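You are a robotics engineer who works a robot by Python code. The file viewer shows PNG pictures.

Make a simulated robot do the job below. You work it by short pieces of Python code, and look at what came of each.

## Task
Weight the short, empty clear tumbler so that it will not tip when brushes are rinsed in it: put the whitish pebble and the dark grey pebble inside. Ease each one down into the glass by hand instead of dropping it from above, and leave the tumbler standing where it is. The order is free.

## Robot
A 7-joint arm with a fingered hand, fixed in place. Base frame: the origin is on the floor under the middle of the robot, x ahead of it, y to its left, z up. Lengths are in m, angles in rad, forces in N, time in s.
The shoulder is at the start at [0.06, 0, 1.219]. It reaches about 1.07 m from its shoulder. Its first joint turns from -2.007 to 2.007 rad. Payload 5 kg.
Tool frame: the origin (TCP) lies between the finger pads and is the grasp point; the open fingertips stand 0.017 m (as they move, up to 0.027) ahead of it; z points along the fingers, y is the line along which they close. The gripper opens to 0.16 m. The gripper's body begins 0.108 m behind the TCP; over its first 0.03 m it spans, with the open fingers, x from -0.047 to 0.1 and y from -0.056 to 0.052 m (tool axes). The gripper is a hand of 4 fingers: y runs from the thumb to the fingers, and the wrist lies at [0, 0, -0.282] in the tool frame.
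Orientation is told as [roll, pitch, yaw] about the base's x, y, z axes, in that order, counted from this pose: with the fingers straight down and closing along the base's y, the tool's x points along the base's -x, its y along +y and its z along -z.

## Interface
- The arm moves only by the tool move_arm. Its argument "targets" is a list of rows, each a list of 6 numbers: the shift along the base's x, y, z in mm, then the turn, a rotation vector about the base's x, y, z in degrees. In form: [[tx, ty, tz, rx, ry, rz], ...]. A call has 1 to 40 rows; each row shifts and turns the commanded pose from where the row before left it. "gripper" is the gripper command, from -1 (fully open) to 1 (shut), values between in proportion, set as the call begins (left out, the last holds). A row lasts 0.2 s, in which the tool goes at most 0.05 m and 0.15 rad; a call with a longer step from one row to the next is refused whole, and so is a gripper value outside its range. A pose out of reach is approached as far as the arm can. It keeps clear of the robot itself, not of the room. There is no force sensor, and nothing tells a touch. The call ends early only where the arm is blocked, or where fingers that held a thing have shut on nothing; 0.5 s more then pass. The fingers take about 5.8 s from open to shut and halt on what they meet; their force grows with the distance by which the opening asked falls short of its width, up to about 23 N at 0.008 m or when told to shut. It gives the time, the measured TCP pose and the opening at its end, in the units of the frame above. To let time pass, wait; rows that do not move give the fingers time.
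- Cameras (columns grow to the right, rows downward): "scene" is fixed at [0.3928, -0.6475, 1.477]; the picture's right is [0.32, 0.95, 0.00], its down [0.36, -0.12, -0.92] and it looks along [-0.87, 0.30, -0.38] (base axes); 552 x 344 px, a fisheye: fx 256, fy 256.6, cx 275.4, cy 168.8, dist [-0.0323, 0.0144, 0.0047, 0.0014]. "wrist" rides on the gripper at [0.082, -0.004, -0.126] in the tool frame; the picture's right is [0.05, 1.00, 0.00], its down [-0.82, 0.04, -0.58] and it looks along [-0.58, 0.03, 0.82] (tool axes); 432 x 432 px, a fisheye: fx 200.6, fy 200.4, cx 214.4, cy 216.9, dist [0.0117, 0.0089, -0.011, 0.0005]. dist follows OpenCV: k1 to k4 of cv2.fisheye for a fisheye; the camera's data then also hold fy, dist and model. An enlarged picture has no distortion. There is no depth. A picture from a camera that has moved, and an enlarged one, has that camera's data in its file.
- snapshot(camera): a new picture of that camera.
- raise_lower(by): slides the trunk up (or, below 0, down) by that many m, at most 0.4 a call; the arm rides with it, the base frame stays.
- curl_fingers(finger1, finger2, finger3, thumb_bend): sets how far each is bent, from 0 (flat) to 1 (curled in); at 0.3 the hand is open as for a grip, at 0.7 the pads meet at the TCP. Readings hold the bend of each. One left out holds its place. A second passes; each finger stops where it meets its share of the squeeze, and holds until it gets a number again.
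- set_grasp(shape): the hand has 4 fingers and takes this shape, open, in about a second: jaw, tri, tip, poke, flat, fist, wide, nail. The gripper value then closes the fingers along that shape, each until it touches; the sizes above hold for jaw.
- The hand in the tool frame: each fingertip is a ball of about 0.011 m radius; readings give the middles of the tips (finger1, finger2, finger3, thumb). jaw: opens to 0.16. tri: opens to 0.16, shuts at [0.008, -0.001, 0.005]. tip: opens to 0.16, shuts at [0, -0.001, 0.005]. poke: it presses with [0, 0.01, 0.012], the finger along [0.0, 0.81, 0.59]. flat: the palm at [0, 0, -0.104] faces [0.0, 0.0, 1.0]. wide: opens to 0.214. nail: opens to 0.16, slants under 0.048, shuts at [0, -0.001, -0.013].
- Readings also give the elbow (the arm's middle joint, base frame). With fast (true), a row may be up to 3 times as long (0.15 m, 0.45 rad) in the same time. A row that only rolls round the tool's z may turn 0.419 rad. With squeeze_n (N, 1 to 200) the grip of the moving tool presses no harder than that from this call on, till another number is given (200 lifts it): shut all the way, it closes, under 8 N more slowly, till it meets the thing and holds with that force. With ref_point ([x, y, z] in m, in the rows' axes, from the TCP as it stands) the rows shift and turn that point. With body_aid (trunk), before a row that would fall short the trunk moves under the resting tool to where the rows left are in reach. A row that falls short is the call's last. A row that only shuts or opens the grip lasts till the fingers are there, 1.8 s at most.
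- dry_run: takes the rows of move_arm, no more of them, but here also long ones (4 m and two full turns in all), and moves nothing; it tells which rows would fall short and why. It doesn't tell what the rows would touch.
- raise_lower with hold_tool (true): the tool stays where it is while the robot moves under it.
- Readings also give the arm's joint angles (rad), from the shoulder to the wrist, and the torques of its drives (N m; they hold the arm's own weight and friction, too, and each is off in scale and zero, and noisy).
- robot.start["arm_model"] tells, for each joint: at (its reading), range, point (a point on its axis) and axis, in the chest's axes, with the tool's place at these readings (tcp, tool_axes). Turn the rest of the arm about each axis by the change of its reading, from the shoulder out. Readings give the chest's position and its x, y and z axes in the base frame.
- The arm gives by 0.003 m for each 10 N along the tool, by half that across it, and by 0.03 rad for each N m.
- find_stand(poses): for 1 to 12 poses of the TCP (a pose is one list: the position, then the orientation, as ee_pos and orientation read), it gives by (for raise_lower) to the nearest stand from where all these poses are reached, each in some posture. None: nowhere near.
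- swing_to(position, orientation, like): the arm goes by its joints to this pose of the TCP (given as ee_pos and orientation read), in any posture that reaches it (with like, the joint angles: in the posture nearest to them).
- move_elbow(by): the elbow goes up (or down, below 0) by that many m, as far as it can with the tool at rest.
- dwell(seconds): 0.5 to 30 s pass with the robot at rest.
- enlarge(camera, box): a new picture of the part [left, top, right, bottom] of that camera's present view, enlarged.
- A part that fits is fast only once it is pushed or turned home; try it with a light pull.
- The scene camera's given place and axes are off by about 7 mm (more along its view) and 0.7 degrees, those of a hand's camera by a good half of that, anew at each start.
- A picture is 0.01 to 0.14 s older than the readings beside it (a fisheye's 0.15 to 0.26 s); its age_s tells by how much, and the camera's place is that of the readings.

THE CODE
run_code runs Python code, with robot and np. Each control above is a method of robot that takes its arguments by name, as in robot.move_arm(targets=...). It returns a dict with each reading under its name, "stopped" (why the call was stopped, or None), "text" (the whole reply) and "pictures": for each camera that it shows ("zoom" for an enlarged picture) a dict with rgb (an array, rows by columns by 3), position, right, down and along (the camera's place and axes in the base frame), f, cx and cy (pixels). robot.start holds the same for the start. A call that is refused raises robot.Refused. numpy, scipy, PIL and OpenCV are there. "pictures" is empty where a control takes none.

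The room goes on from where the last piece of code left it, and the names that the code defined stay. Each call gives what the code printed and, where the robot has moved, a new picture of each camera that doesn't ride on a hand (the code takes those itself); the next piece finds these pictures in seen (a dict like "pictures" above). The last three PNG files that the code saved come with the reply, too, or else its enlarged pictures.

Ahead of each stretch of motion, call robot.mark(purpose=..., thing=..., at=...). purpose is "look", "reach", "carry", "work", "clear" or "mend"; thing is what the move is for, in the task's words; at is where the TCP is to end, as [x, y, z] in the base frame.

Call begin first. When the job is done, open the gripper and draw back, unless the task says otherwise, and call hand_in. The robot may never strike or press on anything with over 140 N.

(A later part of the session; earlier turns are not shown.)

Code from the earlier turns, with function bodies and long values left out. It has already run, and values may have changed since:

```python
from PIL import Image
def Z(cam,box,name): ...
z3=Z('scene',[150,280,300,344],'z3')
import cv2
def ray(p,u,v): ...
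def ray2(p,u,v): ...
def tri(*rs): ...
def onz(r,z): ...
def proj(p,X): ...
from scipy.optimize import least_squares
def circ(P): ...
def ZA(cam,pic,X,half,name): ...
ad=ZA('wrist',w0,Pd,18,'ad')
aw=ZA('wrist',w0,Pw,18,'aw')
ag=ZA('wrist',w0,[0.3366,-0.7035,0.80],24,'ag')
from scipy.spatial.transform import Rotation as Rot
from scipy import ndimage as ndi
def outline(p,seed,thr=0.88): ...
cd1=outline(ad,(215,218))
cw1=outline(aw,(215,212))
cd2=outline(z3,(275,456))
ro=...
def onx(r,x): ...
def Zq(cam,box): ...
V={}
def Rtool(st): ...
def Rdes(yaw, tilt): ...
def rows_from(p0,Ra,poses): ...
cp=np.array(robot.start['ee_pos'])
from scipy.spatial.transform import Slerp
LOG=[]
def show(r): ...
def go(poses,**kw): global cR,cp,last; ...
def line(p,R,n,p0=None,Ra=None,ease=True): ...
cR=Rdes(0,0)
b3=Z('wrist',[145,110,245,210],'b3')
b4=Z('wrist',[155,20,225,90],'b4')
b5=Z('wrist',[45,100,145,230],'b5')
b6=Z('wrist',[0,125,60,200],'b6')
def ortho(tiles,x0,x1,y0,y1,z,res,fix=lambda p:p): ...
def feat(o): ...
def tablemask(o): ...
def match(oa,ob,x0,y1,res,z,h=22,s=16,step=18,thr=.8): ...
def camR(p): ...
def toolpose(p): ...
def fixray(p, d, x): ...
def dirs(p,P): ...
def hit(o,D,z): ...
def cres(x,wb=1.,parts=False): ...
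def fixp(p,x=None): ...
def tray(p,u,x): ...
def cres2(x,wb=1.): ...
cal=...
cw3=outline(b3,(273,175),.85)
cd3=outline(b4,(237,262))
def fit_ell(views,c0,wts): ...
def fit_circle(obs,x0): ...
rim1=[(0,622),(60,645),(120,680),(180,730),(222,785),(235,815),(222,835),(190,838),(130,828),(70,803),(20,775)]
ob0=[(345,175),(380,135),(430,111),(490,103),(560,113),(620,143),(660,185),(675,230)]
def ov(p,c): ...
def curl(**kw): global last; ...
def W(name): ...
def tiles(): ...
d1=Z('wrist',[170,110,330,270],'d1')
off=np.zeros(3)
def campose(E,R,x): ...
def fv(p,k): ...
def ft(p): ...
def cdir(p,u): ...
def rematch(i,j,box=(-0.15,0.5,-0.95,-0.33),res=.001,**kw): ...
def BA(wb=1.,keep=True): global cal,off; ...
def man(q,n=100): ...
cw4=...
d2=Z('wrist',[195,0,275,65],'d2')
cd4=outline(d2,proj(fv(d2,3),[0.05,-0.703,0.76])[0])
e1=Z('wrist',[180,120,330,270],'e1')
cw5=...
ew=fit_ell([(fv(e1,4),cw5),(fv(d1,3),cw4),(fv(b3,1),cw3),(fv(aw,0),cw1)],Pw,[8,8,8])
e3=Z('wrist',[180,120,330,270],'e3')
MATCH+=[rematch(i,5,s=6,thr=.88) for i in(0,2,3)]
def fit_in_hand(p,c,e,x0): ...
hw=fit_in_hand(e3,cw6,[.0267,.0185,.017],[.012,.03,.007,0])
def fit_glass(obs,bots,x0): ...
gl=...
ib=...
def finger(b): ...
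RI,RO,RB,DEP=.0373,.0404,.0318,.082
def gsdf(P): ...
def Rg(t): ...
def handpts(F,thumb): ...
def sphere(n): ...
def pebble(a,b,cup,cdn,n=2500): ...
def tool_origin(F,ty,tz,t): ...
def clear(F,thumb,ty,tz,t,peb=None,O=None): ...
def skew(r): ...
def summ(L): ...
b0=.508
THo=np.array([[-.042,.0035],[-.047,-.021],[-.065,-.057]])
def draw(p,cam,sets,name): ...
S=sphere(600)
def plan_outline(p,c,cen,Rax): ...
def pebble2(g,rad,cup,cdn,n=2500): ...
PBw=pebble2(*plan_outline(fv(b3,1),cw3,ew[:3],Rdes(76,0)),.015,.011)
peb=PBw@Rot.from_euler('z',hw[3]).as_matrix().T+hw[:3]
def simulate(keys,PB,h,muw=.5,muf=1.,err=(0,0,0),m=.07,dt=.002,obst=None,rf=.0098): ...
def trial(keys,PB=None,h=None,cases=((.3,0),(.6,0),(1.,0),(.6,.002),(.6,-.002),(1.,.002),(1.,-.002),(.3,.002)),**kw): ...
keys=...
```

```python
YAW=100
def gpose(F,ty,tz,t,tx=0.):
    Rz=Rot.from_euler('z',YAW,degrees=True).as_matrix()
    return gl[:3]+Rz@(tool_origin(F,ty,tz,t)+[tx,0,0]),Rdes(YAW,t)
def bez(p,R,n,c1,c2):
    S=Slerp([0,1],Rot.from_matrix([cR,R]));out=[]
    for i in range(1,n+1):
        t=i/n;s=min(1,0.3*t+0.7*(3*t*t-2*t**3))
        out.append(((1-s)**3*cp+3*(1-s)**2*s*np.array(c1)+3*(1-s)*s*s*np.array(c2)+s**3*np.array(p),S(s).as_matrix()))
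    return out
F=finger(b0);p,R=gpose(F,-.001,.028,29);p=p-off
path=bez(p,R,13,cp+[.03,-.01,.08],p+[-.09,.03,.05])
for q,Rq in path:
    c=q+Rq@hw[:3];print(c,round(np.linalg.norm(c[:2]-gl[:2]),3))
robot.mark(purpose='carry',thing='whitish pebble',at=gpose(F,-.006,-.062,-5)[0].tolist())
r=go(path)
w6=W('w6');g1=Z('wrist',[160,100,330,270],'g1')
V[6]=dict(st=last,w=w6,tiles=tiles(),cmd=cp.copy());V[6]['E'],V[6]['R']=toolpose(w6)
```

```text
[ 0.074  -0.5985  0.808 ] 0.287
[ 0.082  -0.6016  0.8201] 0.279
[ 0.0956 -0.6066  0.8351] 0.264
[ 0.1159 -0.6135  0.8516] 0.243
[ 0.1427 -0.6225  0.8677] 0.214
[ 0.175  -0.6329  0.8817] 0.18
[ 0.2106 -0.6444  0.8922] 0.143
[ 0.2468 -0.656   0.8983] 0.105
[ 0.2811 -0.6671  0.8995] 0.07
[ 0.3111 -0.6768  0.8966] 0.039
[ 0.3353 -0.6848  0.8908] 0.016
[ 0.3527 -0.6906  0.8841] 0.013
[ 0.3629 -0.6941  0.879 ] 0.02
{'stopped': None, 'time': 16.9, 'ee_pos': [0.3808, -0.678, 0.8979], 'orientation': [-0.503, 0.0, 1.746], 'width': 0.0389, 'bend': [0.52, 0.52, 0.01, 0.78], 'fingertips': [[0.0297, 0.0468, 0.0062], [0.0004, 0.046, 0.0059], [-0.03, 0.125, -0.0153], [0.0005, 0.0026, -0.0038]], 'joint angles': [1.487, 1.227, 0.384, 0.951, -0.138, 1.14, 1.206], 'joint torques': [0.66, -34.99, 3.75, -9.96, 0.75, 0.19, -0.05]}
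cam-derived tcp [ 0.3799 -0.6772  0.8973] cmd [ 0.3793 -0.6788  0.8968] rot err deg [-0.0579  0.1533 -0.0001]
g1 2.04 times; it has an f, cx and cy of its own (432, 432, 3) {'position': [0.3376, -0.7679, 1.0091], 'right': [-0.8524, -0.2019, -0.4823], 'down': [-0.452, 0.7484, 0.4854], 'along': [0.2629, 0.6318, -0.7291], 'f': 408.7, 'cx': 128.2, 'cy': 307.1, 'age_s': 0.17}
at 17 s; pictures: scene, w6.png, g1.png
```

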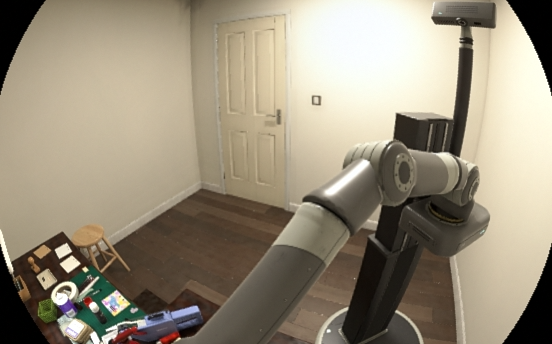

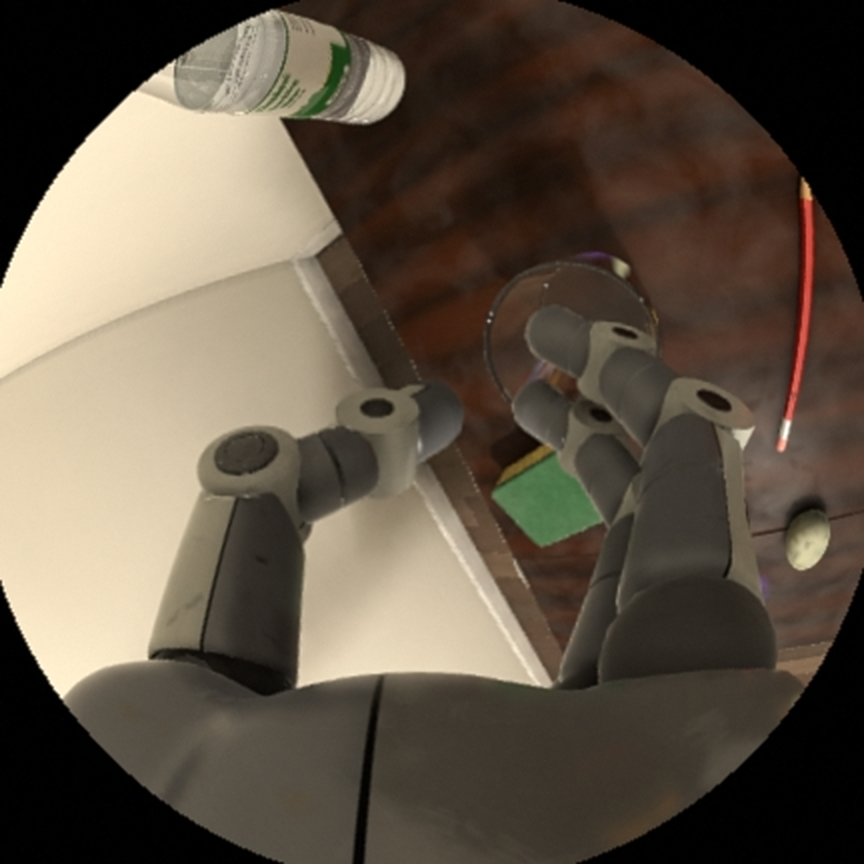

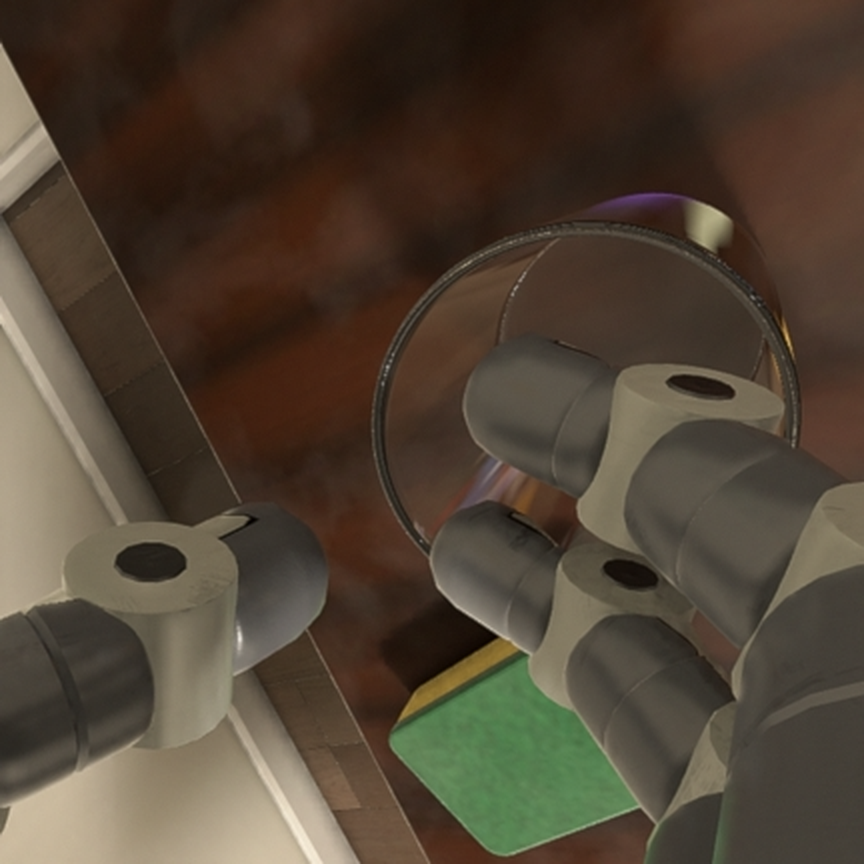

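```python
V[6]['tiles']+=[Zq('wrist',b) for b in ([330,60,432,200],[360,200,432,320])]
MATCH+=[rematch(i,6,s=8,thr=.85) for i in(0,2)];BA()
print(onz(ray2(fv(w6,6),808,539),.758))
g2=Z('wrist',[385,248,425,292],'g2')
g3=Z('scene',[170,290,300,344],'g3')
g4=Z('wrist',[235,118,340,223],'g4')
```

```text
cal [-0.0052  0.0026  0.0027 -0.0004 -0.0022 -0.0043  0.7476] sd [0.0003 0.0003 0.0006 0.0008 0.0007 0.0016 0.0008] off [ 0.0012  0.0018 -0.    ] med mm [(145, 0.14), (128, 0.16), (170, 0.07), (45, 0.11), (36, 0.17), (27, 0.15), (19, 0.19), (70, 0.19), (55, 0.14), (67, 0.15), (84, 0.11), (20, 0.12), (7, 0.2)]
last view [ 0.3801 -0.6775  0.8968] over table 0.1491895460689251
[ 0.1098 -0.6348  0.758 ]
g2 2.91 times; it has an f, cx and cy of its own (432, 432, 3) {'position': [0.3376, -0.7679, 1.0091], 'right': [-0.8524, -0.2019, -0.4823], 'down': [-0.452, 0.7484, 0.4854], 'along': [0.2629, 0.6318, -0.7291], 'f': 584.0, 'cx': -662.9, 'cy': -40.0, 'age_s': 0.17}
g3 3.28 times; it has an f, cx and cy of its own (552, 552, 3) {'position': [0.3928, -0.6475, 1.477], 'right': [0.3248, 0.9458, 0.0], 'down': [0.3604, -0.1237, -0.9246], 'along': [-0.8745, 0.3003, -0.381], 'f': 840.0, 'cx': 453.6, 'cy': -317.6, 'age_s': 0.174}
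g4 3.12 times; it has an f, cx and cy of its own (432, 432, 3) {'position': [0.3376, -0.7679, 1.0091], 'right': [-0.8524, -0.2019, -0.4823], 'down': [-0.452, 0.7484, 0.4854], 'along': [0.2629, 0.6318, -0.7291], 'f': 625.6, 'cx': -64.8, 'cy': 400.5, 'age_s': 0.17}
at 17 s; pictures: g2.png, g3.png, g4.png
```

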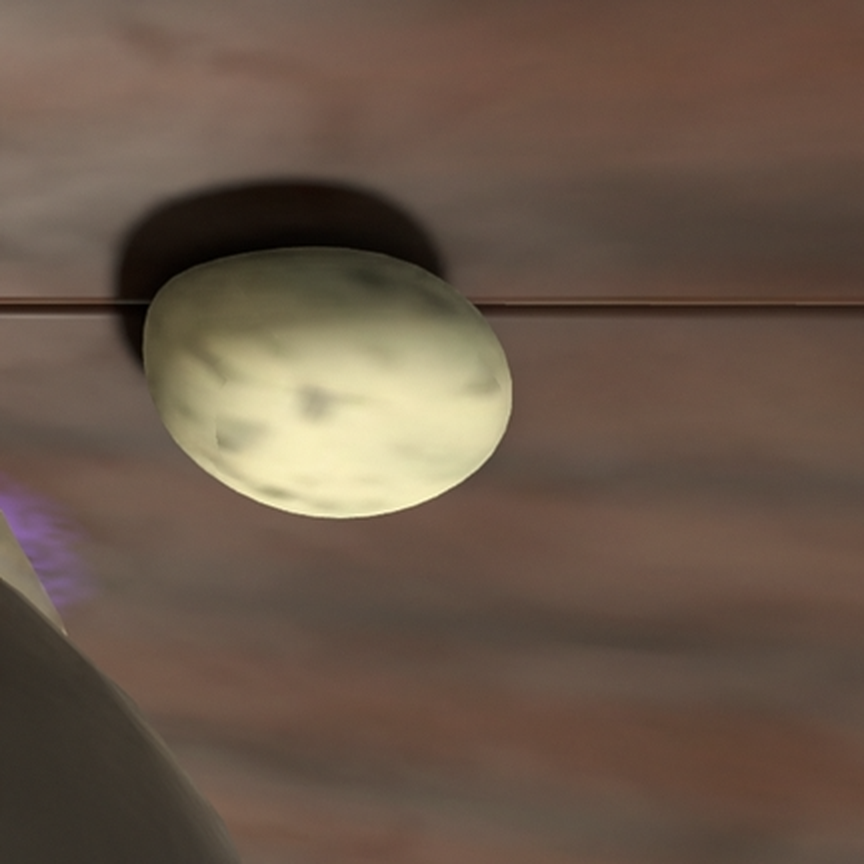

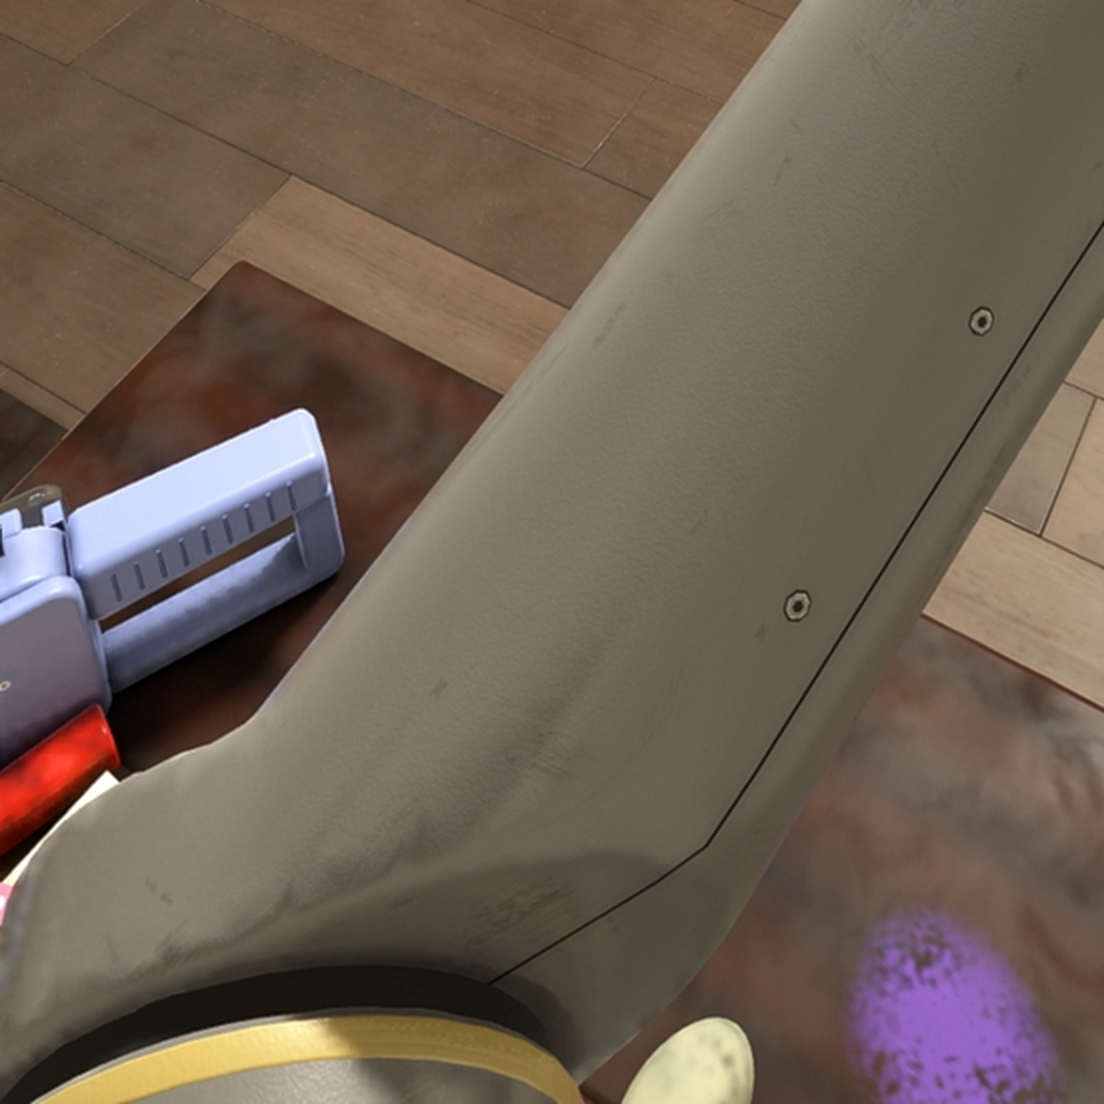

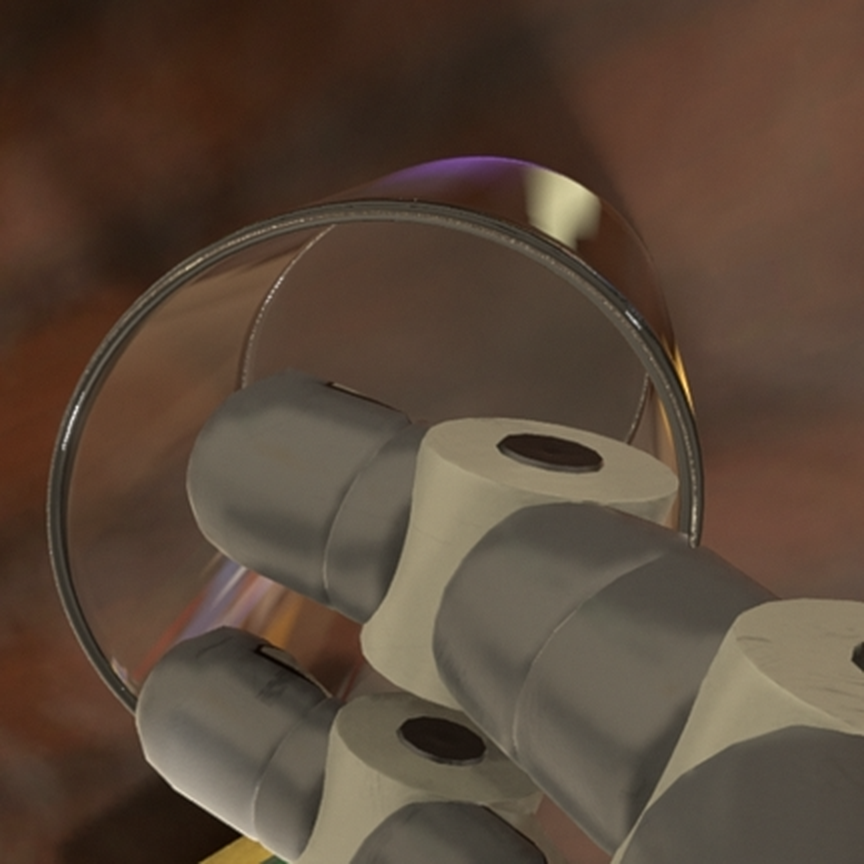

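```python
rim6=[(132,712),(90,660),(58,590),(46,510),(55,430),(85,358),(135,297),(200,246),(280,213),(385,198),(480,211),(560,246),(630,302),(680,380),(702,460),(700,535)]
rim6i=[(140,700),(105,655),(78,590),(67,510),(76,432),(104,366),(150,312),(212,265),(286,235),(385,221),(475,233),(550,265),(615,316),(660,386),(680,462)]
bot6=[(380,180),(430,162),(485,156),(540,166),(600,196),(645,250)]
gl=fit_glass([(fv(ag,0),ro),(fv(b6,1),rim1),(fv(g4,6),rim6*3)],[(fv(ag,0),ob0),(fv(b5,1),[(5,238),(60,270),(115,320),(160,385),(176,440)]),(fv(g4,6),bot6*3)],gl)
print('rim6',circ([onz(ray2(fv(g4,6),*q),gl[2]) for q in rim6]),circ([onz(ray2(fv(g4,6),*q),gl[2]) for q in rim6i]))
for z in(.756,.758,.76,.762): print(z,circ([onz(ray2(fv(g4,6),*q),z) for q in [(244,385),(250,335),(275,285),(330,232),(647,375),(630,440)]]),circ([onz(ray2(fv(ag,0),*q),z) for q in ib]))
# smooth convex shape by its support function
def basis(N):
    x,y,z=N.T;return np.stack([np.ones(len(N)),x,y,z,x*y,x*z,y*z,x*x-y*y,3*z*z-1,x*(x*x-3*y*y),y*(3*x*x-y*y),x*y*z,z*(x*x-y*y),x*(5*z*z-1),y*(5*z*z-1),z*(5*z*z-3),x**4-6*x*x*y*y+y**4,4*x*y*(x*x-y*y)],1)
def sil_planes(p,c):
    c=np.array(c,float);c=c[cv2.convexHull(c.astype(np.float32),returnPoints=False)[:,0]]
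    D=np.array([ray(p,*q)[1] for q in c]);a=D.mean(0);a/=np.linalg.norm(a);u=np.cross(a,[0,0,1.]);u/=np.linalg.norm(u);w=np.cross(a,u)
    xy=np.stack([D@u,D@w],1)/(D@a)[:,None];N=[]
    for t in np.linspace(0,2*np.pi,48,endpoint=False):
        s=(xy@[np.cos(t),np.sin(t)]).max();n=np.cos(t)*u+np.sin(t)*w-s*a;N.append(n/np.linalg.norm(n))
    N=np.array(N);return N,N@p['position']
def surf(co,n=2500):
    S=sphere(n);H=lambda N:np.linalg.norm(N,axis=1)*(basis(N/np.linalg.norm(N,axis=1)[:,None])@co)
    return np.stack([(H(S+1e-4*e)-H(S-1e-4*e))/2e-4 for e in np.eye(3)],1)
def fit_shape(views,top=None):
    A=[];b=[]
    for p,c in views:
        N,h=sil_planes(p,c);A.append(basis(N));b.append(h)
    A.append(5*basis(np.array([[0,0,-1.]])));b.append([-5*cal[6]])
    if top: A.append(2*basis(np.array([[0,0,1.]])));b.append([2*top])
    A.append(np.diag([0]*4+[0,.5,.5,0,.05]+[.05,.05,.3,.3,.6,.6,1.5,.1,.1]));b.append(np.zeros(18))
    A=np.vstack(A);b=np.concatenate(b);co=np.linalg.lstsq(A,b,rcond=None)[0];P=surf(co)
    print('rms',np.std((A@co-b)[:48*len(views)]).round(5),'centre',co[1:4],'height',np.ptp(P[:,2]).round(4));return co,P
cow,SW=fit_shape([(fv(e1,4),cw5),(fv(d1,3),cw4),(fv(b3,1),cw3),(fv(aw,0),cw1)],top=.7735)
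dv=[(fv(d2,3),cd4),(fv(b4,1),cd3),(fv(ad,0),cd1)]
for k in(4,5):
    t=V[k]['tiles'][5];dv.append((fv(t,k),outline(t,proj(fv(t,k),[0.047,-0.702,0.76])[0])))
cod,SD=fit_shape(dv)
# add the scene view, shifted onto the same centre
for it in range(3):
    N,h=sil_planes(z3,cd2);sh=np.linalg.lstsq(np.vstack([N,.3*np.eye(3)]),np.r_[basis(N)@cod-h,0,0,0],rcond=None)[0];zs=dict(z3);zs['position']=z3['position']+sh
    cod,SD=fit_shape(dv+[(zs,cd2)])
print(sh)
for nm,P in(('w',SW),('d',SD)):
    print(nm,[(a,round(1000*np.ptp(P@[np.cos(np.radians(a)),np.sin(np.radians(a)),0]).item(),1),[round(1000*(P[f(P@[np.cos(np.radians(a)),np.sin(np.radians(a)),0]),2]-cal[6]).item(),1) for f in(np.argmin,np.argmax)]) for a in range(0,180,15)])
cw7=man([(310,246),(390,256),(455,286),(500,338),(512,390),(495,445),(450,488),(395,512),(335,518),(270,506),(205,470),(160,415),(143,355),(152,300),(190,266),(250,251)])
cw8=(np.array([(624,1100),(645,1065),(675,1035),(715,1017),(742,1030),(753,1065),(752,1100)])+.5)/2-.5
N7,h7=sil_planes(fv(g2,6),cw7)
def res(x): return (((SW-cow[1:4])@Rot.from_euler('z',x[2]).as_matrix().T+[x[0],x[1],cow[3]])@N7.T).max(0)-h7
for y in np.arange(-3,3,1.):
    s=least_squares(res,[.11,-.635,y],x_scale=[.01,.01,1]);print(s.x[:2],np.degrees(s.x[2]).round(1),np.sqrt(np.mean(s.fun**2)).round(5))
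```

```text
glass [ 0.3428 -0.6983  0.8401  0.0402  0.0349] 0.0004103645614105776
rim6 (array([ 0.3426, -0.6982]), np.float64(0.0402), np.float64(0.0001)) (array([ 0.342 , -0.6983]), np.float64(0.0379), np.float64(0.0002))
0.756 (array([ 0.3424, -0.6965]), np.float64(0.0336), np.float64(0.0003)) (array([ 0.3439, -0.6976]), np.float64(0.0314), np.float64(0.0007))
0.758 (array([ 0.3423, -0.697 ]), np.float64(0.0333), np.float64(0.0003)) (array([ 0.3416, -0.6968]), np.float64(0.0313), np.float64(0.0007))
0.76 (array([ 0.3423, -0.6975]), np.float64(0.033), np.float64(0.0003)) (array([ 0.3393, -0.6961]), np.float64(0.0311), np.float64(0.0006))
0.762 (array([ 0.3422, -0.6981]), np.float64(0.0328), np.float64(0.0003)) (array([ 0.337 , -0.6954]), np.float64(0.031), np.float64(0.0006))
rms 0.00032 centre [ 0.0609 -0.5898  0.7601] height 0.0264
rms 0.00022 centre [ 0.0467 -0.7013  0.7624] height 0.0323
rms 0.00026 centre [ 0.0468 -0.7012  0.7629] height 0.0337
rms 0.00026 centre [ 0.0468 -0.7012  0.7629] height 0.0338
rms 0.00026 centre [ 0.0468 -0.7012  0.7629] height 0.0338
[ 0.0059 -0.0105 -0.002 ]
w [(0, 38.1, [10.9, 13.4]), (15, 41.3, [10.5, 13.5]), (30, 45.9, [10.0, 13.8]), (45, 50.2, [10.3, 13.8]), (60, 52.7, [10.4, 13.4]), (75, 53.2, [10.3, 13.1]), (90, 52.2, [10.4, 13.0]), (105, 50.3, [11.2, 12.5]), (120, 47.4, [11.6, 12.2]), (135, 43.6, [11.9, 12.2]), (150, 39.9, [12.2, 11.4]), (165, 37.7, [13.0, 11.0])]
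d [(0, 41.5, [12.1, 13.4]), (15, 40.6, [12.9, 13.2]), (30, 40.2, [12.6, 13.5]), (45, 40.0, [12.7, 12.9]), (60, 40.5, [13.4, 13.3]), (75, 41.7, [13.4, 13.0]), (90, 43.5, [13.5, 13.4]), (105, 45.2, [13.8, 12.4]), (120, 46.1, [14.0, 12.1]), (135, 45.7, [13.7, 12.4]), (150, 44.4, [13.6, 11.6]), (165, 42.8, [13.8, 12.2])]
[ 0.1106 -0.6347] -135.7 0.00211
[ 0.1106 -0.6347] -135.7 0.00211
[ 0.1106 -0.6347] -135.7 0.00211
[ 0.1109 -0.6344] 49.8 0.00079
[ 0.1109 -0.6344] 49.8 0.00079
[ 0.1109 -0.6344] 49.8 0.00079
at 17 s; pictures: none, as the robot has not moved
```

```python
from scipy.optimize import minimize
NS=sphere(12000)
def grasp(co,yaw,x0,hf=.0155,ht=.0185,share=.5,Sq=7.,rot=0,verbose=False):
    Rr=Rot.from_euler('z',rot,degrees=True).as_matrix();A=Rdes(yaw,0)
    P=(surf(co,12000)-co[1:4])@Rr.T@A;N=NS@Rr.T@A;zc=co[3]-cal[6];cs=[];ys=[]
    for x,h,r,sg in((.03,hf,.0095,1),(0,hf,.0095,1),(0,ht,.0115,-1)):
        Q=P+r*N;d=np.hypot(Q[:,0]-(x-x0),Q[:,2]-(zc-h))+(sg*N[:,1]<0);i=d.argmin();cs.append((P[i],N[i]));ys.append(Q[i,1])
    if share==0: cs=cs[1:]
    n=len(cs)
    def eq(v):
        f=v[:-1].reshape(n,3);out=[f.sum(0)+[0,0,.7],[f[-1,1]-Sq]];M=sum(np.cross(p,k) for (p,_),k in zip(cs,f))*50
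        out.append(M if share else M[[0,2]])
        if share: out.append([f[0,1]+share*Sq])
        return np.concatenate(out)
    def iq(v):
        f=v[:-1].reshape(n,3);return np.array([v[-1]*(-k@nn)-np.sqrt(((k-(k@nn)*nn)**2).sum()+1e-6) for (_,nn),k in zip(cs,f)])
    s=minimize(lambda v:v[-1],np.r_[np.concatenate([-nn*4 for _,nn in cs]),1],constraints=[dict(type='eq',fun=eq),dict(type='ineq',fun=iq)],method='SLSQP')
    if verbose: print([nn for _,nn in cs])
    return round(float(s.x[-1]),2),np.round(np.array(ys)*1000,1).tolist()
print('failed',grasp(cow,73,.0135,ht=.0215,rot=2,verbose=True))
for nm,co,rot,yaws in(('w',cow,50,(95,105,115,125,135)),('d',cod,0,(95,105,115,125,135))):
    for yaw in yaws:
        print(nm,yaw,'2pt',grasp(co,yaw,0,share=0,rot=rot)[0],[(x0,)+grasp(co,yaw,x0,rot=rot) for x0 in(.005,.0075,.01,.0125)])
```

```text
[array([ 0.3627,  0.903 , -0.2301]), array([-0.2672,  0.9479, -0.1737]), array([-0.3384, -0.8597, -0.3826])]
failed (0.47, [24.2, 25.8, -25.8])
w 95 2pt 0.62 [(0.005, 0.41, [15.0, 29.8, -31.0]), (0.0075, 0.4, [17.2, 29.8, -29.7]), (0.01, 0.4, [19.3, 29.7, -28.7]), (0.0125, 0.42, [21.6, 29.5, -27.5])]
w 105 2pt 0.52 [(0.005, 0.39, [16.4, 28.5, -30.0]), (0.0075, 0.34, [18.8, 28.5, -29.2]), (0.01, 0.37, [20.3, 28.4, -28.2]), (0.0125, 0.36, [22.1, 28.0, -27.0])]
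w 115 2pt 0.41 [(0.005, 0.43, [18.4, 27.7, -29.4]), (0.0075, 0.4, [19.9, 27.6, -28.7]), (0.01, 0.42, [21.5, 27.1, -27.8]), (0.0125, 0.4, [23.0, 26.8, -26.7])]
w 125 2pt 0.34 [(0.005, 0.52, [19.7, 27.1, -29.1]), (0.0075, 0.47, [21.7, 26.8, -28.5]), (0.01, 0.45, [23.2, 26.4, -28.2]), (0.0125, 0.46, [24.3, 25.6, -27.4])]
w 135 2pt 0.36 [(0.005, 0.6, [21.6, 26.9, -29.5]), (0.0075, 0.55, [23.2, 26.5, -29.1]), (0.01, 0.54, [24.4, 25.9, -28.5]), (0.0125, 0.57, [25.5, 24.9, -27.9])]
d 95 2pt 0.24 [(0.005, 0.25, [17.3, 28.8, -31.8]), (0.0075, 0.23, [19.6, 28.4, -31.3]), (0.01, 0.25, [21.4, 27.9, -30.2]), (0.0125, 0.31, [23.0, 27.5, -29.2])]
d 105 2pt 0.25 [(0.005, 0.24, [17.9, 28.2, -31.6]), (0.0075, 0.22, [20.7, 27.9, -30.9]), (0.01, 0.24, [22.3, 27.2, -30.0]), (0.0125, 0.31, [23.7, 26.7, -28.8])]
d 115 2pt 0.26 [(0.005, 0.26, [18.8, 28.0, -30.9]), (0.0075, 0.24, [21.4, 27.7, -30.1]), (0.01, 0.22, [22.9, 26.8, -29.4]), (0.0125, 0.28, [24.7, 26.2, -28.1])]
d 125 2pt 0.22 [(0.005, 0.26, [19.5, 28.1, -30.3]), (0.0075, 0.22, [22.0, 27.5, -29.8]), (0.01, 0.24, [24.2, 26.7, -28.7]), (0.0125, 0.29, [25.4, 25.8, -27.8])]
d 135 2pt 0.22 [(0.005, 0.23, [20.7, 28.5, -30.1]), (0.0075, 0.22, [22.7, 27.7, -29.6]), (0.01, 0.26, [24.8, 26.6, -28.5]), (0.0125, 0.31, [26.3, 25.8, -27.7])]
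at 17 s; pictures: none, as the robot has not moved
```

```python
Pw=np.array([0.1109,-0.6344,cow[3]]);Rw=Rdes(108,-7.5)
def grasp_origin(P,R,x0,y0,ht):
    th=np.array(last['fingertips'][3]);th[0]=0
    E=P-R@np.array([x0,y0,0.006]);E[2]=cal[6]+ht-(R@th)[2];return E
Et=grasp_origin(Pw,Rw,.0085,.0345,.0187);print(Et)
robot.mark(purpose='mend',thing='whitish pebble',at=Et.tolist())
r=curl(finger1=0.44,finger2=0.41)
p=Et-off+[0,0,.026]
r=go(bez(p,Rw,12,cp+[-.07,.01,.035],p+[.02,0,.11]))
w7=W('w7');V[7]=dict(st=last,w=w7,tiles=tiles(),cmd=cp.copy());V[7]['E'],V[7]['R']=toolpose(w7)
h1=Z('wrist',[180,110,330,260],'h1')
MATCH+=[rematch(i,7,s=6,thr=.88) for i in(0,2,5)];BA()
```

```text
[ 0.1415 -0.6155  0.7622]
{'stopped': None, 'time': 18.1, 'ee_pos': [0.3808, -0.678, 0.8978], 'orientation': [-0.503, 0.002, 1.745], 'width': 0.0514, 'bend': [0.45, 0.45, 0.01, 0.78], 'fingertips': [[0.0289, 0.0602, 0.0074], [-0.0001, 0.0609, 0.0056], [-0.03, 0.125, -0.0153], [0.0005, 0.0026, -0.0038]], 'joint angles': [1.487, 1.225, 0.384, 0.955, -0.136, 1.136, 1.206], 'joint torques': [0.57, -34.69, 4.66, -10.41, 0.82, 0.25, -0.11]}
{'stopped': None, 'time': 21.0, 'ee_pos': [0.1397, -0.6165, 0.7878], 'orientation': [0.129, 0.002, 1.881], 'width': 0.0519, 'bend': [0.44, 0.41, 0.01, 0.78], 'fingertips': [[0.0299, 0.0624, 0.0068], [0.0, 0.068, 0.0067], [-0.03, 0.125, -0.0153], [0.0005, 0.0026, -0.0038]], 'joint angles': [1.388, 1.077, 0.01, 1.461, -0.428, 0.696, 1.471], 'joint torques': [-0.22, -30.91, -1.23, -8.75, -0.33, -0.12, -0.07]}
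cam-derived tcp [ 0.1429 -0.616   0.7868] cmd [ 0.1403 -0.6173  0.7882] rot err deg [-0.2005  0.0821 -0.0328]
h1 2.35 times; it has an f, cx and cy of its own (432, 432, 3) {'position': [0.1874, -0.6874, 0.911], 'right': [-0.9262, -0.3532, 0.1322], 'down': [-0.2182, 0.788, 0.5757], 'along': [-0.3075, 0.5044, -0.807], 'f': 471.3, 'cx': 90.1, 'cy': 316.0, 'age_s': 0.17}
cal [-0.0051  0.0027  0.0028 -0.0004 -0.0024 -0.0043  0.7475] sd [0.0003 0.0003 0.0006 0.0008 0.0006 0.0016 0.0008] off [ 0.0012  0.0017 -0.0002] med mm [(145, 0.14), (128, 0.16), (170, 0.06), (45, 0.12), (36, 0.17), (27, 0.15), (19, 0.18), (70, 0.19), (55, 0.14), (67, 0.14), (84, 0.11), (20, 0.13), (7, 0.19), (37, 0.18), (33, 0.16), (25, 0.19)]
last view [ 0.1416 -0.6164  0.7877] over table 0.04027989616306049
at 21 s; pictures: scene, w7.png, h1.png
```

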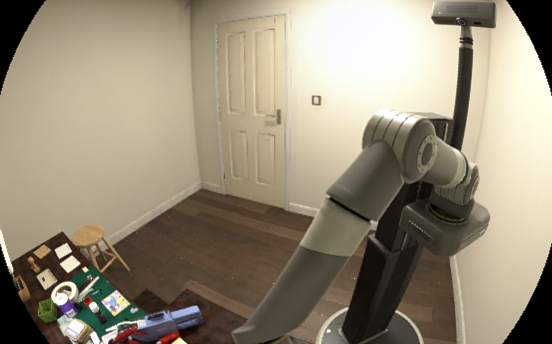

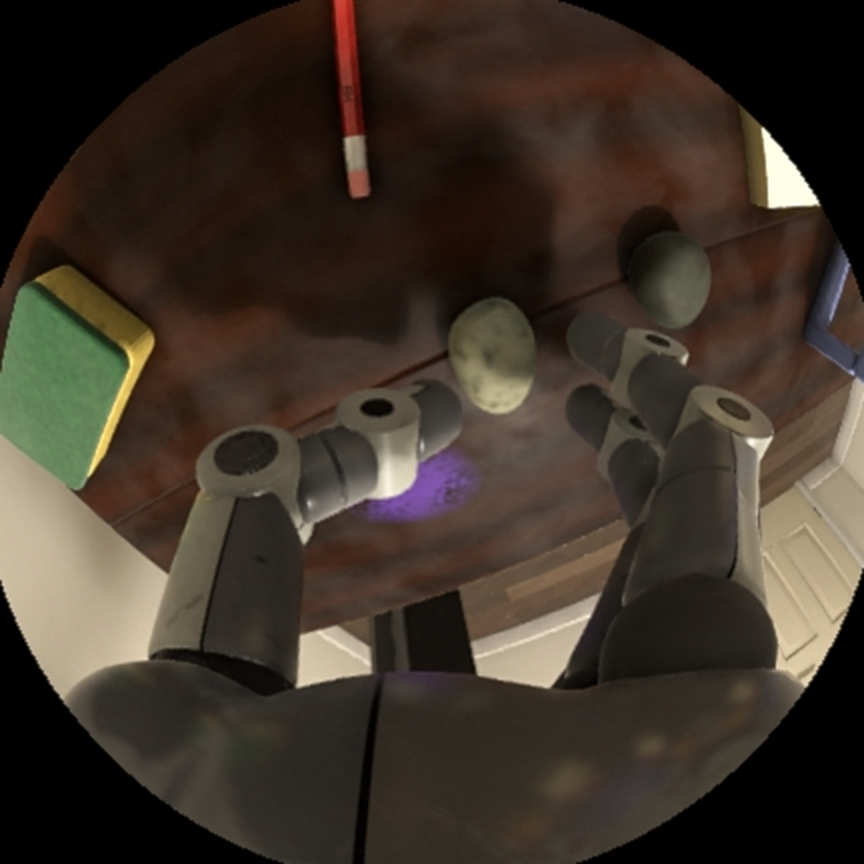

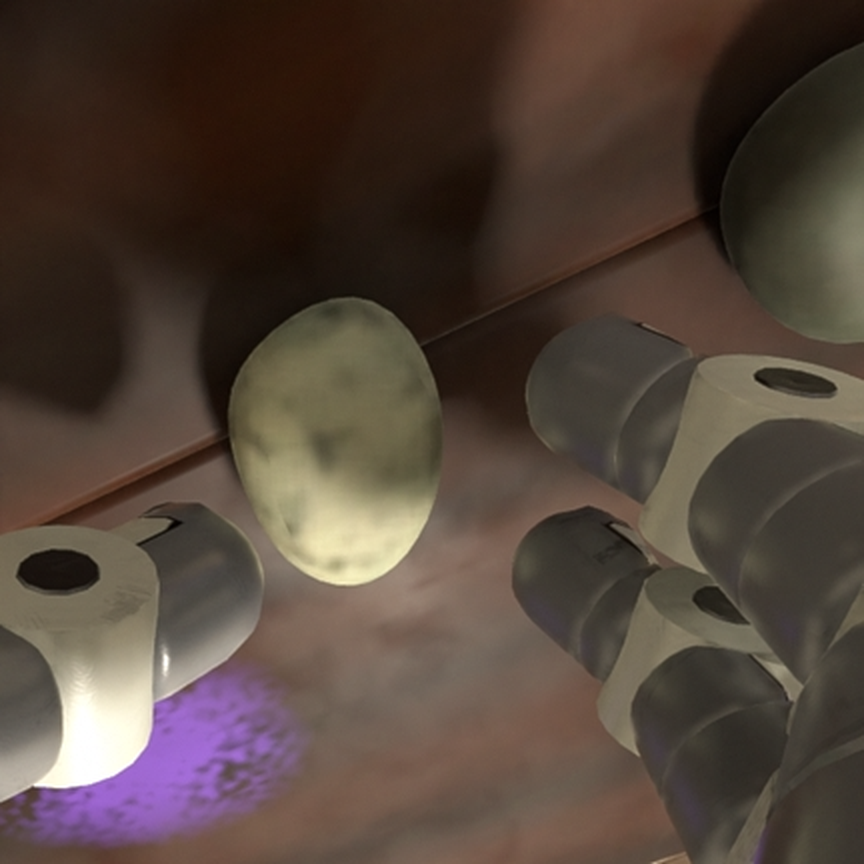

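```python
cw9=man([(348,297),(385,308),(415,342),(435,390),(442,440),(436,495),(417,540),(388,574),(348,586),(305,577),(268,543),(243,488),(229,425),(238,378),(265,338),(305,309)])
N7,h7=sil_planes(fv(g2,6),cw7);N9,h9=sil_planes(fv(h1,7),cw9)
def place(x): return (SW-cow[1:4])@Rot.from_euler('z',x[2]).as_matrix().T+[x[0],x[1],cow[3]]
s=least_squares(lambda x:np.r_[.3*((place(x)@N7.T).max(0)-h7),(place(x)@N9.T).max(0)-h9],[.11,-.635,.87],x_scale=[.01,.01,1]);print(s.x[:2],np.degrees(s.x[2]),np.sqrt(np.mean(s.fun[48:]**2)))
xw=s.x;rotw=np.degrees(xw[2]);Pw=np.r_[xw[:2],cow[3]]
for yaw in(96,100,104,108): print(yaw,[(x0,)+grasp(cow,yaw,x0,rot=rotw) for x0 in(.007,.0085,.01)])
```

```text
[ 0.1102 -0.6339] 46.41213959180515 0.00026371084618831355
96 [(0.007, 0.37, [17.5, 29.2, -29.8]), (0.0085, 0.35, [18.9, 29.2, -28.9]), (0.01, 0.36, [20.3, 29.1, -28.4])]
100 [(0.007, 0.33, [18.2, 28.7, -29.5]), (0.0085, 0.35, [19.0, 28.6, -29.0]), (0.01, 0.35, [20.4, 28.5, -27.9])]
104 [(0.007, 0.36, [18.5, 28.3, -29.0]), (0.0085, 0.35, [19.8, 28.1, -28.6]), (0.01, 0.35, [21.0, 28.0, -28.1])]
108 [(0.007, 0.4, [19.2, 27.8, -29.2]), (0.0085, 0.39, [20.3, 27.7, -28.7]), (0.01, 0.37, [21.2, 27.7, -27.7])]
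at 21 s; pictures: none, as the robot has not moved
```

```python
Rw=Rdes(104,-7.5);Rtrue=Rw@cR.T@V[7]['R']
Et=grasp_origin(Pw,Rtrue,.008,.0335,.0184)
print([round((Et+Rtrue@np.array(c))[2]-cal[6],4) for c in last['fingertips']])
robot.mark(purpose='mend',thing='whitish pebble',at=Et.tolist())
r=go(line(cp+Et-V[7]['E'],Rw,3),squeeze_n=6)
w8=W('w8');V[8]=dict(st=last,w=w8,tiles=tiles(),cmd=cp.copy());V[8]['E'],V[8]['R']=Et,Rtrue
h2=Z('wrist',[180,120,330,270],'h2')
MATCH+=[rematch(i,8,s=6,thr=.88) for i in(0,2,7)];BA()
print([round((V[8]['E']+V[8]['R']@np.array(c))[2]-cal[6],4) for c in last['fingertips']],'pebble in tool',V[8]['R'].T@(Pw-V[8]['E']))
```

```text
[np.float64(0.0158), np.float64(0.0166), np.float64(0.0458), np.float64(0.0184)]
{'stopped': None, 'time': 22.1, 'ee_pos': [0.1402, -0.6177, 0.7617], 'orientation': [0.131, -0.001, 1.817], 'width': 0.0519, 'bend': [0.44, 0.41, 0.01, 0.78], 'fingertips': [[0.0299, 0.0624, 0.0068], [0.0, 0.068, 0.0067], [-0.03, 0.125, -0.0153], [0.0005, 0.0026, -0.0038]], 'joint angles': [1.375, 1.14, -0.009, 1.41, -0.398, 0.691, 1.52], 'joint torques': [0.52, -31.95, -0.47, -7.48, -0.21, 0.07, -0.27]}
cam-derived tcp [ 0.1412 -0.6171  0.761 ] cmd [ 0.14   -0.6189  0.7622] rot err deg [0.03   0.041  0.2235]
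h2 2.39 times; it has an f, cx and cy of its own (432, 432, 3) {'position': [0.1808, -0.6917, 0.885], 'right': [-0.9473, -0.2924, 0.1302], 'down': [-0.1669, 0.7983, 0.5787], 'along': [-0.2731, 0.5265, -0.8051], 'f': 480.0, 'cx': 90.7, 'cy': 285.4, 'age_s': 0.187}
cal [-0.005   0.0027  0.0026 -0.0007 -0.0024 -0.0038  0.7478] sd [0.0003 0.0003 0.0006 0.0007 0.0006 0.0016 0.0007] off [ 0.0011  0.0017 -0.0003] med mm [(145, 0.15), (128, 0.16), (170, 0.06), (45, 0.11), (36, 0.17), (27, 0.16), (19, 0.18), (70, 0.19), (55, 0.13), (67, 0.15), (84, 0.11), (20, 0.14), (7, 0.19), (37, 0.19), (33, 0.15), (25, 0.19), (32, 0.16), (30, 0.18), (62, 0.14)]
last view [ 0.142  -0.6179  0.7613] over table 0.013568279226566782
[np.float64(0.015), np.float64(0.0159), np.float64(0.0452), np.float64(0.0177)] pebble in tool [0.0078 0.0343 0.0058]
at 22 s; pictures: scene, w8.png, h2.png
```

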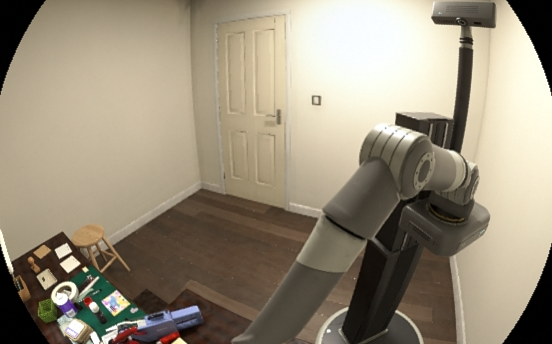

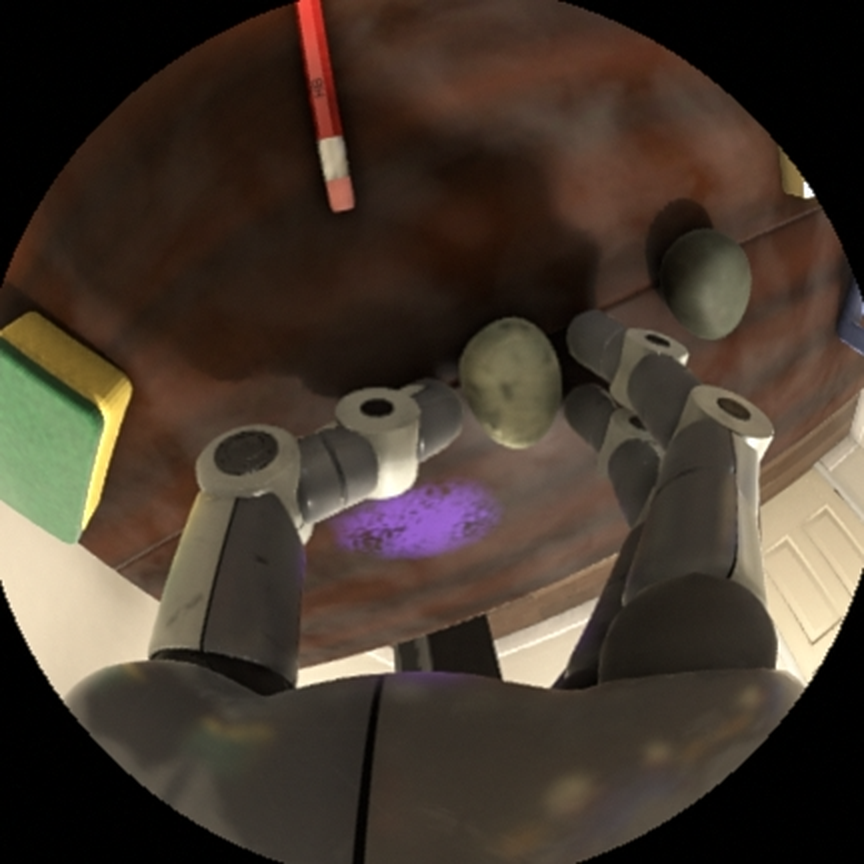

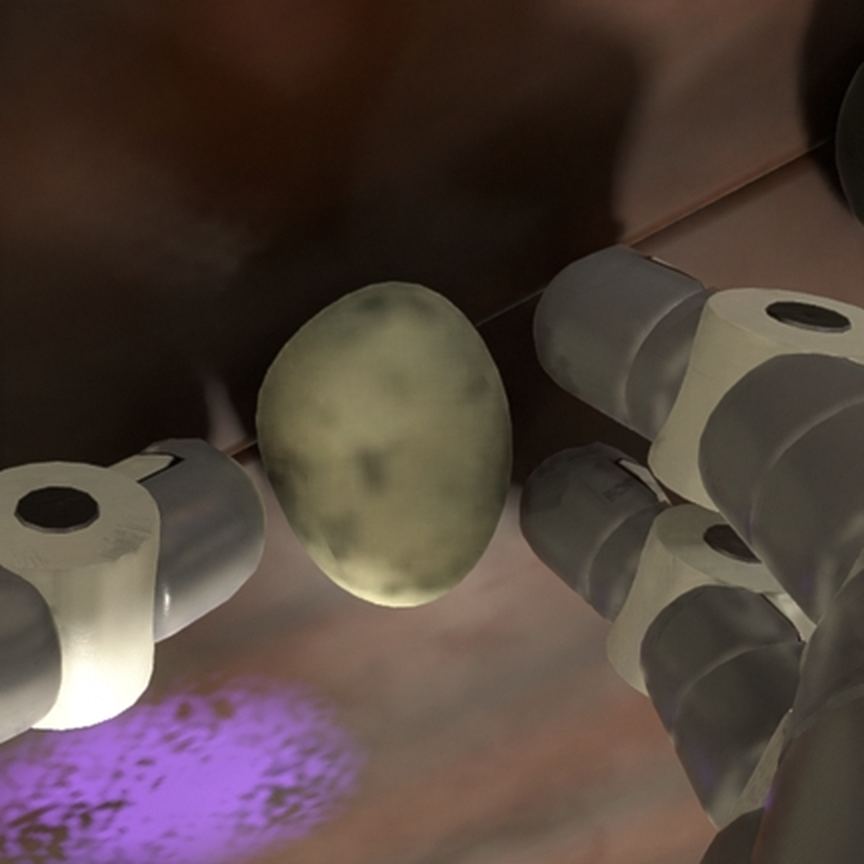

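```python
th=np.array([0,.0026,-.0038]);Rn=Rdes(104,-5.8)
r=go([(cp+cR@th-Rn@th+[0,0,.0003],Rn)])
r=curl(finger1=0.59,finger2=0.55)
w9=W('w9');h3=Z('wrist',[180,120,330,270],'h3')
```

```text
{'stopped': None, 'time': 22.8, 'ee_pos': [0.1409, -0.6186, 0.7629], 'orientation': [0.1, -0.001, 1.817], 'width': 0.0519, 'bend': [0.44, 0.41, 0.01, 0.78], 'fingertips': [[0.0299, 0.0624, 0.0068], [0.0, 0.068, 0.0067], [-0.03, 0.125, -0.0153], [0.0005, 0.0026, -0.0038]], 'joint angles': [1.41, 1.138, 0.019, 1.407, -0.386, 0.696, 1.485], 'joint torques': [0.3, -31.49, 0.22, -8.31, 0.02, 0.01, -0.05]}
{'stopped': None, 'time': 24.1, 'ee_pos': [0.1407, -0.6185, 0.7632], 'orientation': [0.102, -0.002, 1.818], 'width': 0.0469, 'bend': [0.47, 0.47, 0.01, 0.78], 'fingertips': [[0.0307, 0.0564, 0.0075], [-0.0002, 0.0562, 0.0071], [-0.03, 0.125, -0.0153], [0.0005, 0.0026, -0.0038]], 'joint angles': [1.407, 1.136, 0.016, 1.41, -0.387, 0.693, 1.491], 'joint torques': [0.15, -31.21, 0.49, -7.43, 0.02, 0.16, -0.04]}
cam-derived tcp [ 0.1404 -0.6195  0.7626] cmd [ 0.1401 -0.6189  0.7626] rot err deg [-0.0734  0.1621  0.1383]
h3 2.39 times; it has an f, cx and cy of its own (432, 432, 3) {'position': [0.1766, -0.6949, 0.8872], 'right': [-0.951, -0.2917, 0.1033], 'down': [-0.1811, 0.7954, 0.5784], 'along': [-0.2508, 0.5313, -0.8092], 'f': 480.0, 'cx': 90.7, 'cy': 285.4, 'age_s': 0.17}
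at 24 s; pictures: scene, w9.png, h3.png
```

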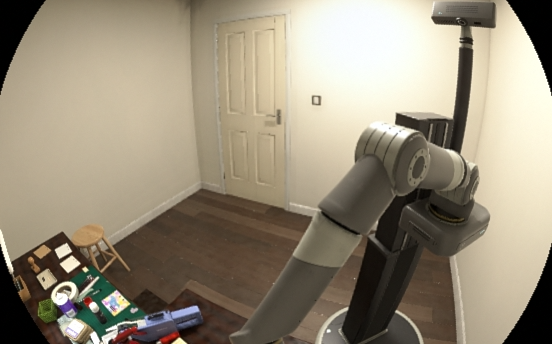

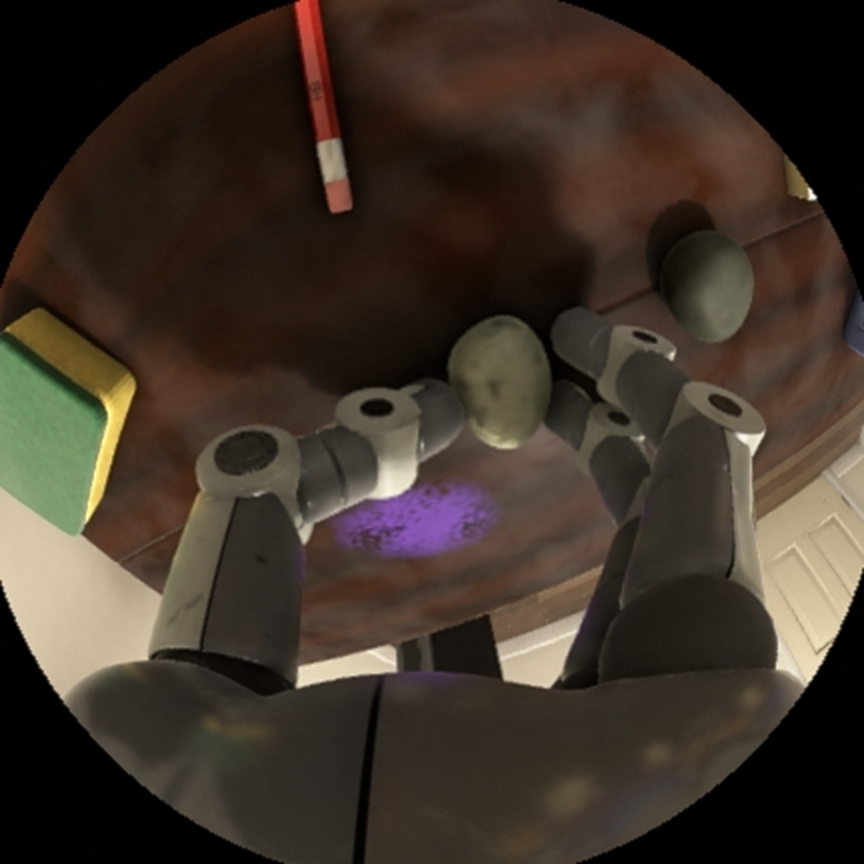

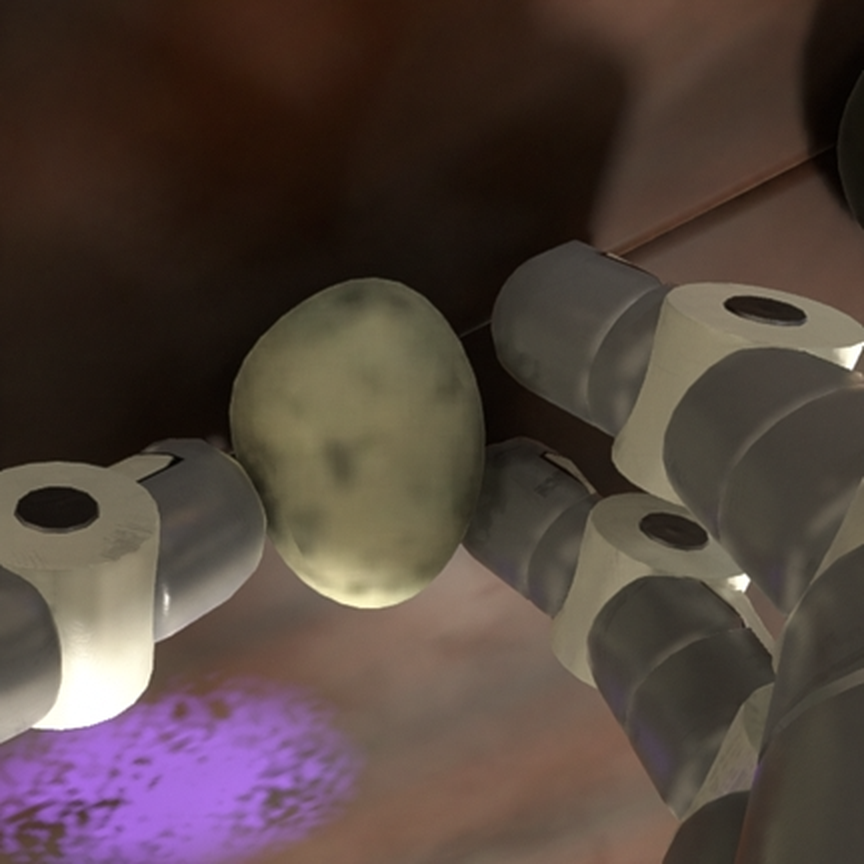

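```python
def dwell(s):
    global last
    r=robot.dwell(seconds=s);last=r;LOG.append(r);show(r);return r
r=dwell(1.0)
h4=Z('wrist',[180,120,330,270],'h4')
```

```text
{'stopped': None, 'time': 25.1, 'ee_pos': [0.141, -0.6184, 0.7633], 'orientation': [0.101, 0.002, 1.816], 'width': 0.0458, 'bend': [0.47, 0.47, 0.01, 0.8], 'fingertips': [[0.0307, 0.0564, 0.0075], [-0.0002, 0.0562, 0.0071], [-0.03, 0.125, -0.0153], [0.0004, 0.0055, -0.0058]], 'joint angles': [1.407, 1.136, 0.016, 1.41, -0.387, 0.693, 1.491], 'joint torques': [-0.04, -31.33, -0.6, -7.7, -0.09, 0.01, -0.13]}
h4 2.39 times; it has an f, cx and cy of its own (432, 432, 3) {'position': [0.1769, -0.6947, 0.8872], 'right': [-0.9509, -0.2919, 0.103], 'down': [-0.1814, 0.7953, 0.5785], 'along': [-0.2507, 0.5315, -0.8092], 'f': 480.0, 'cx': 90.7, 'cy': 285.4, 'age_s': 0.17}
at 25 s; pictures: scene, h4.png
```

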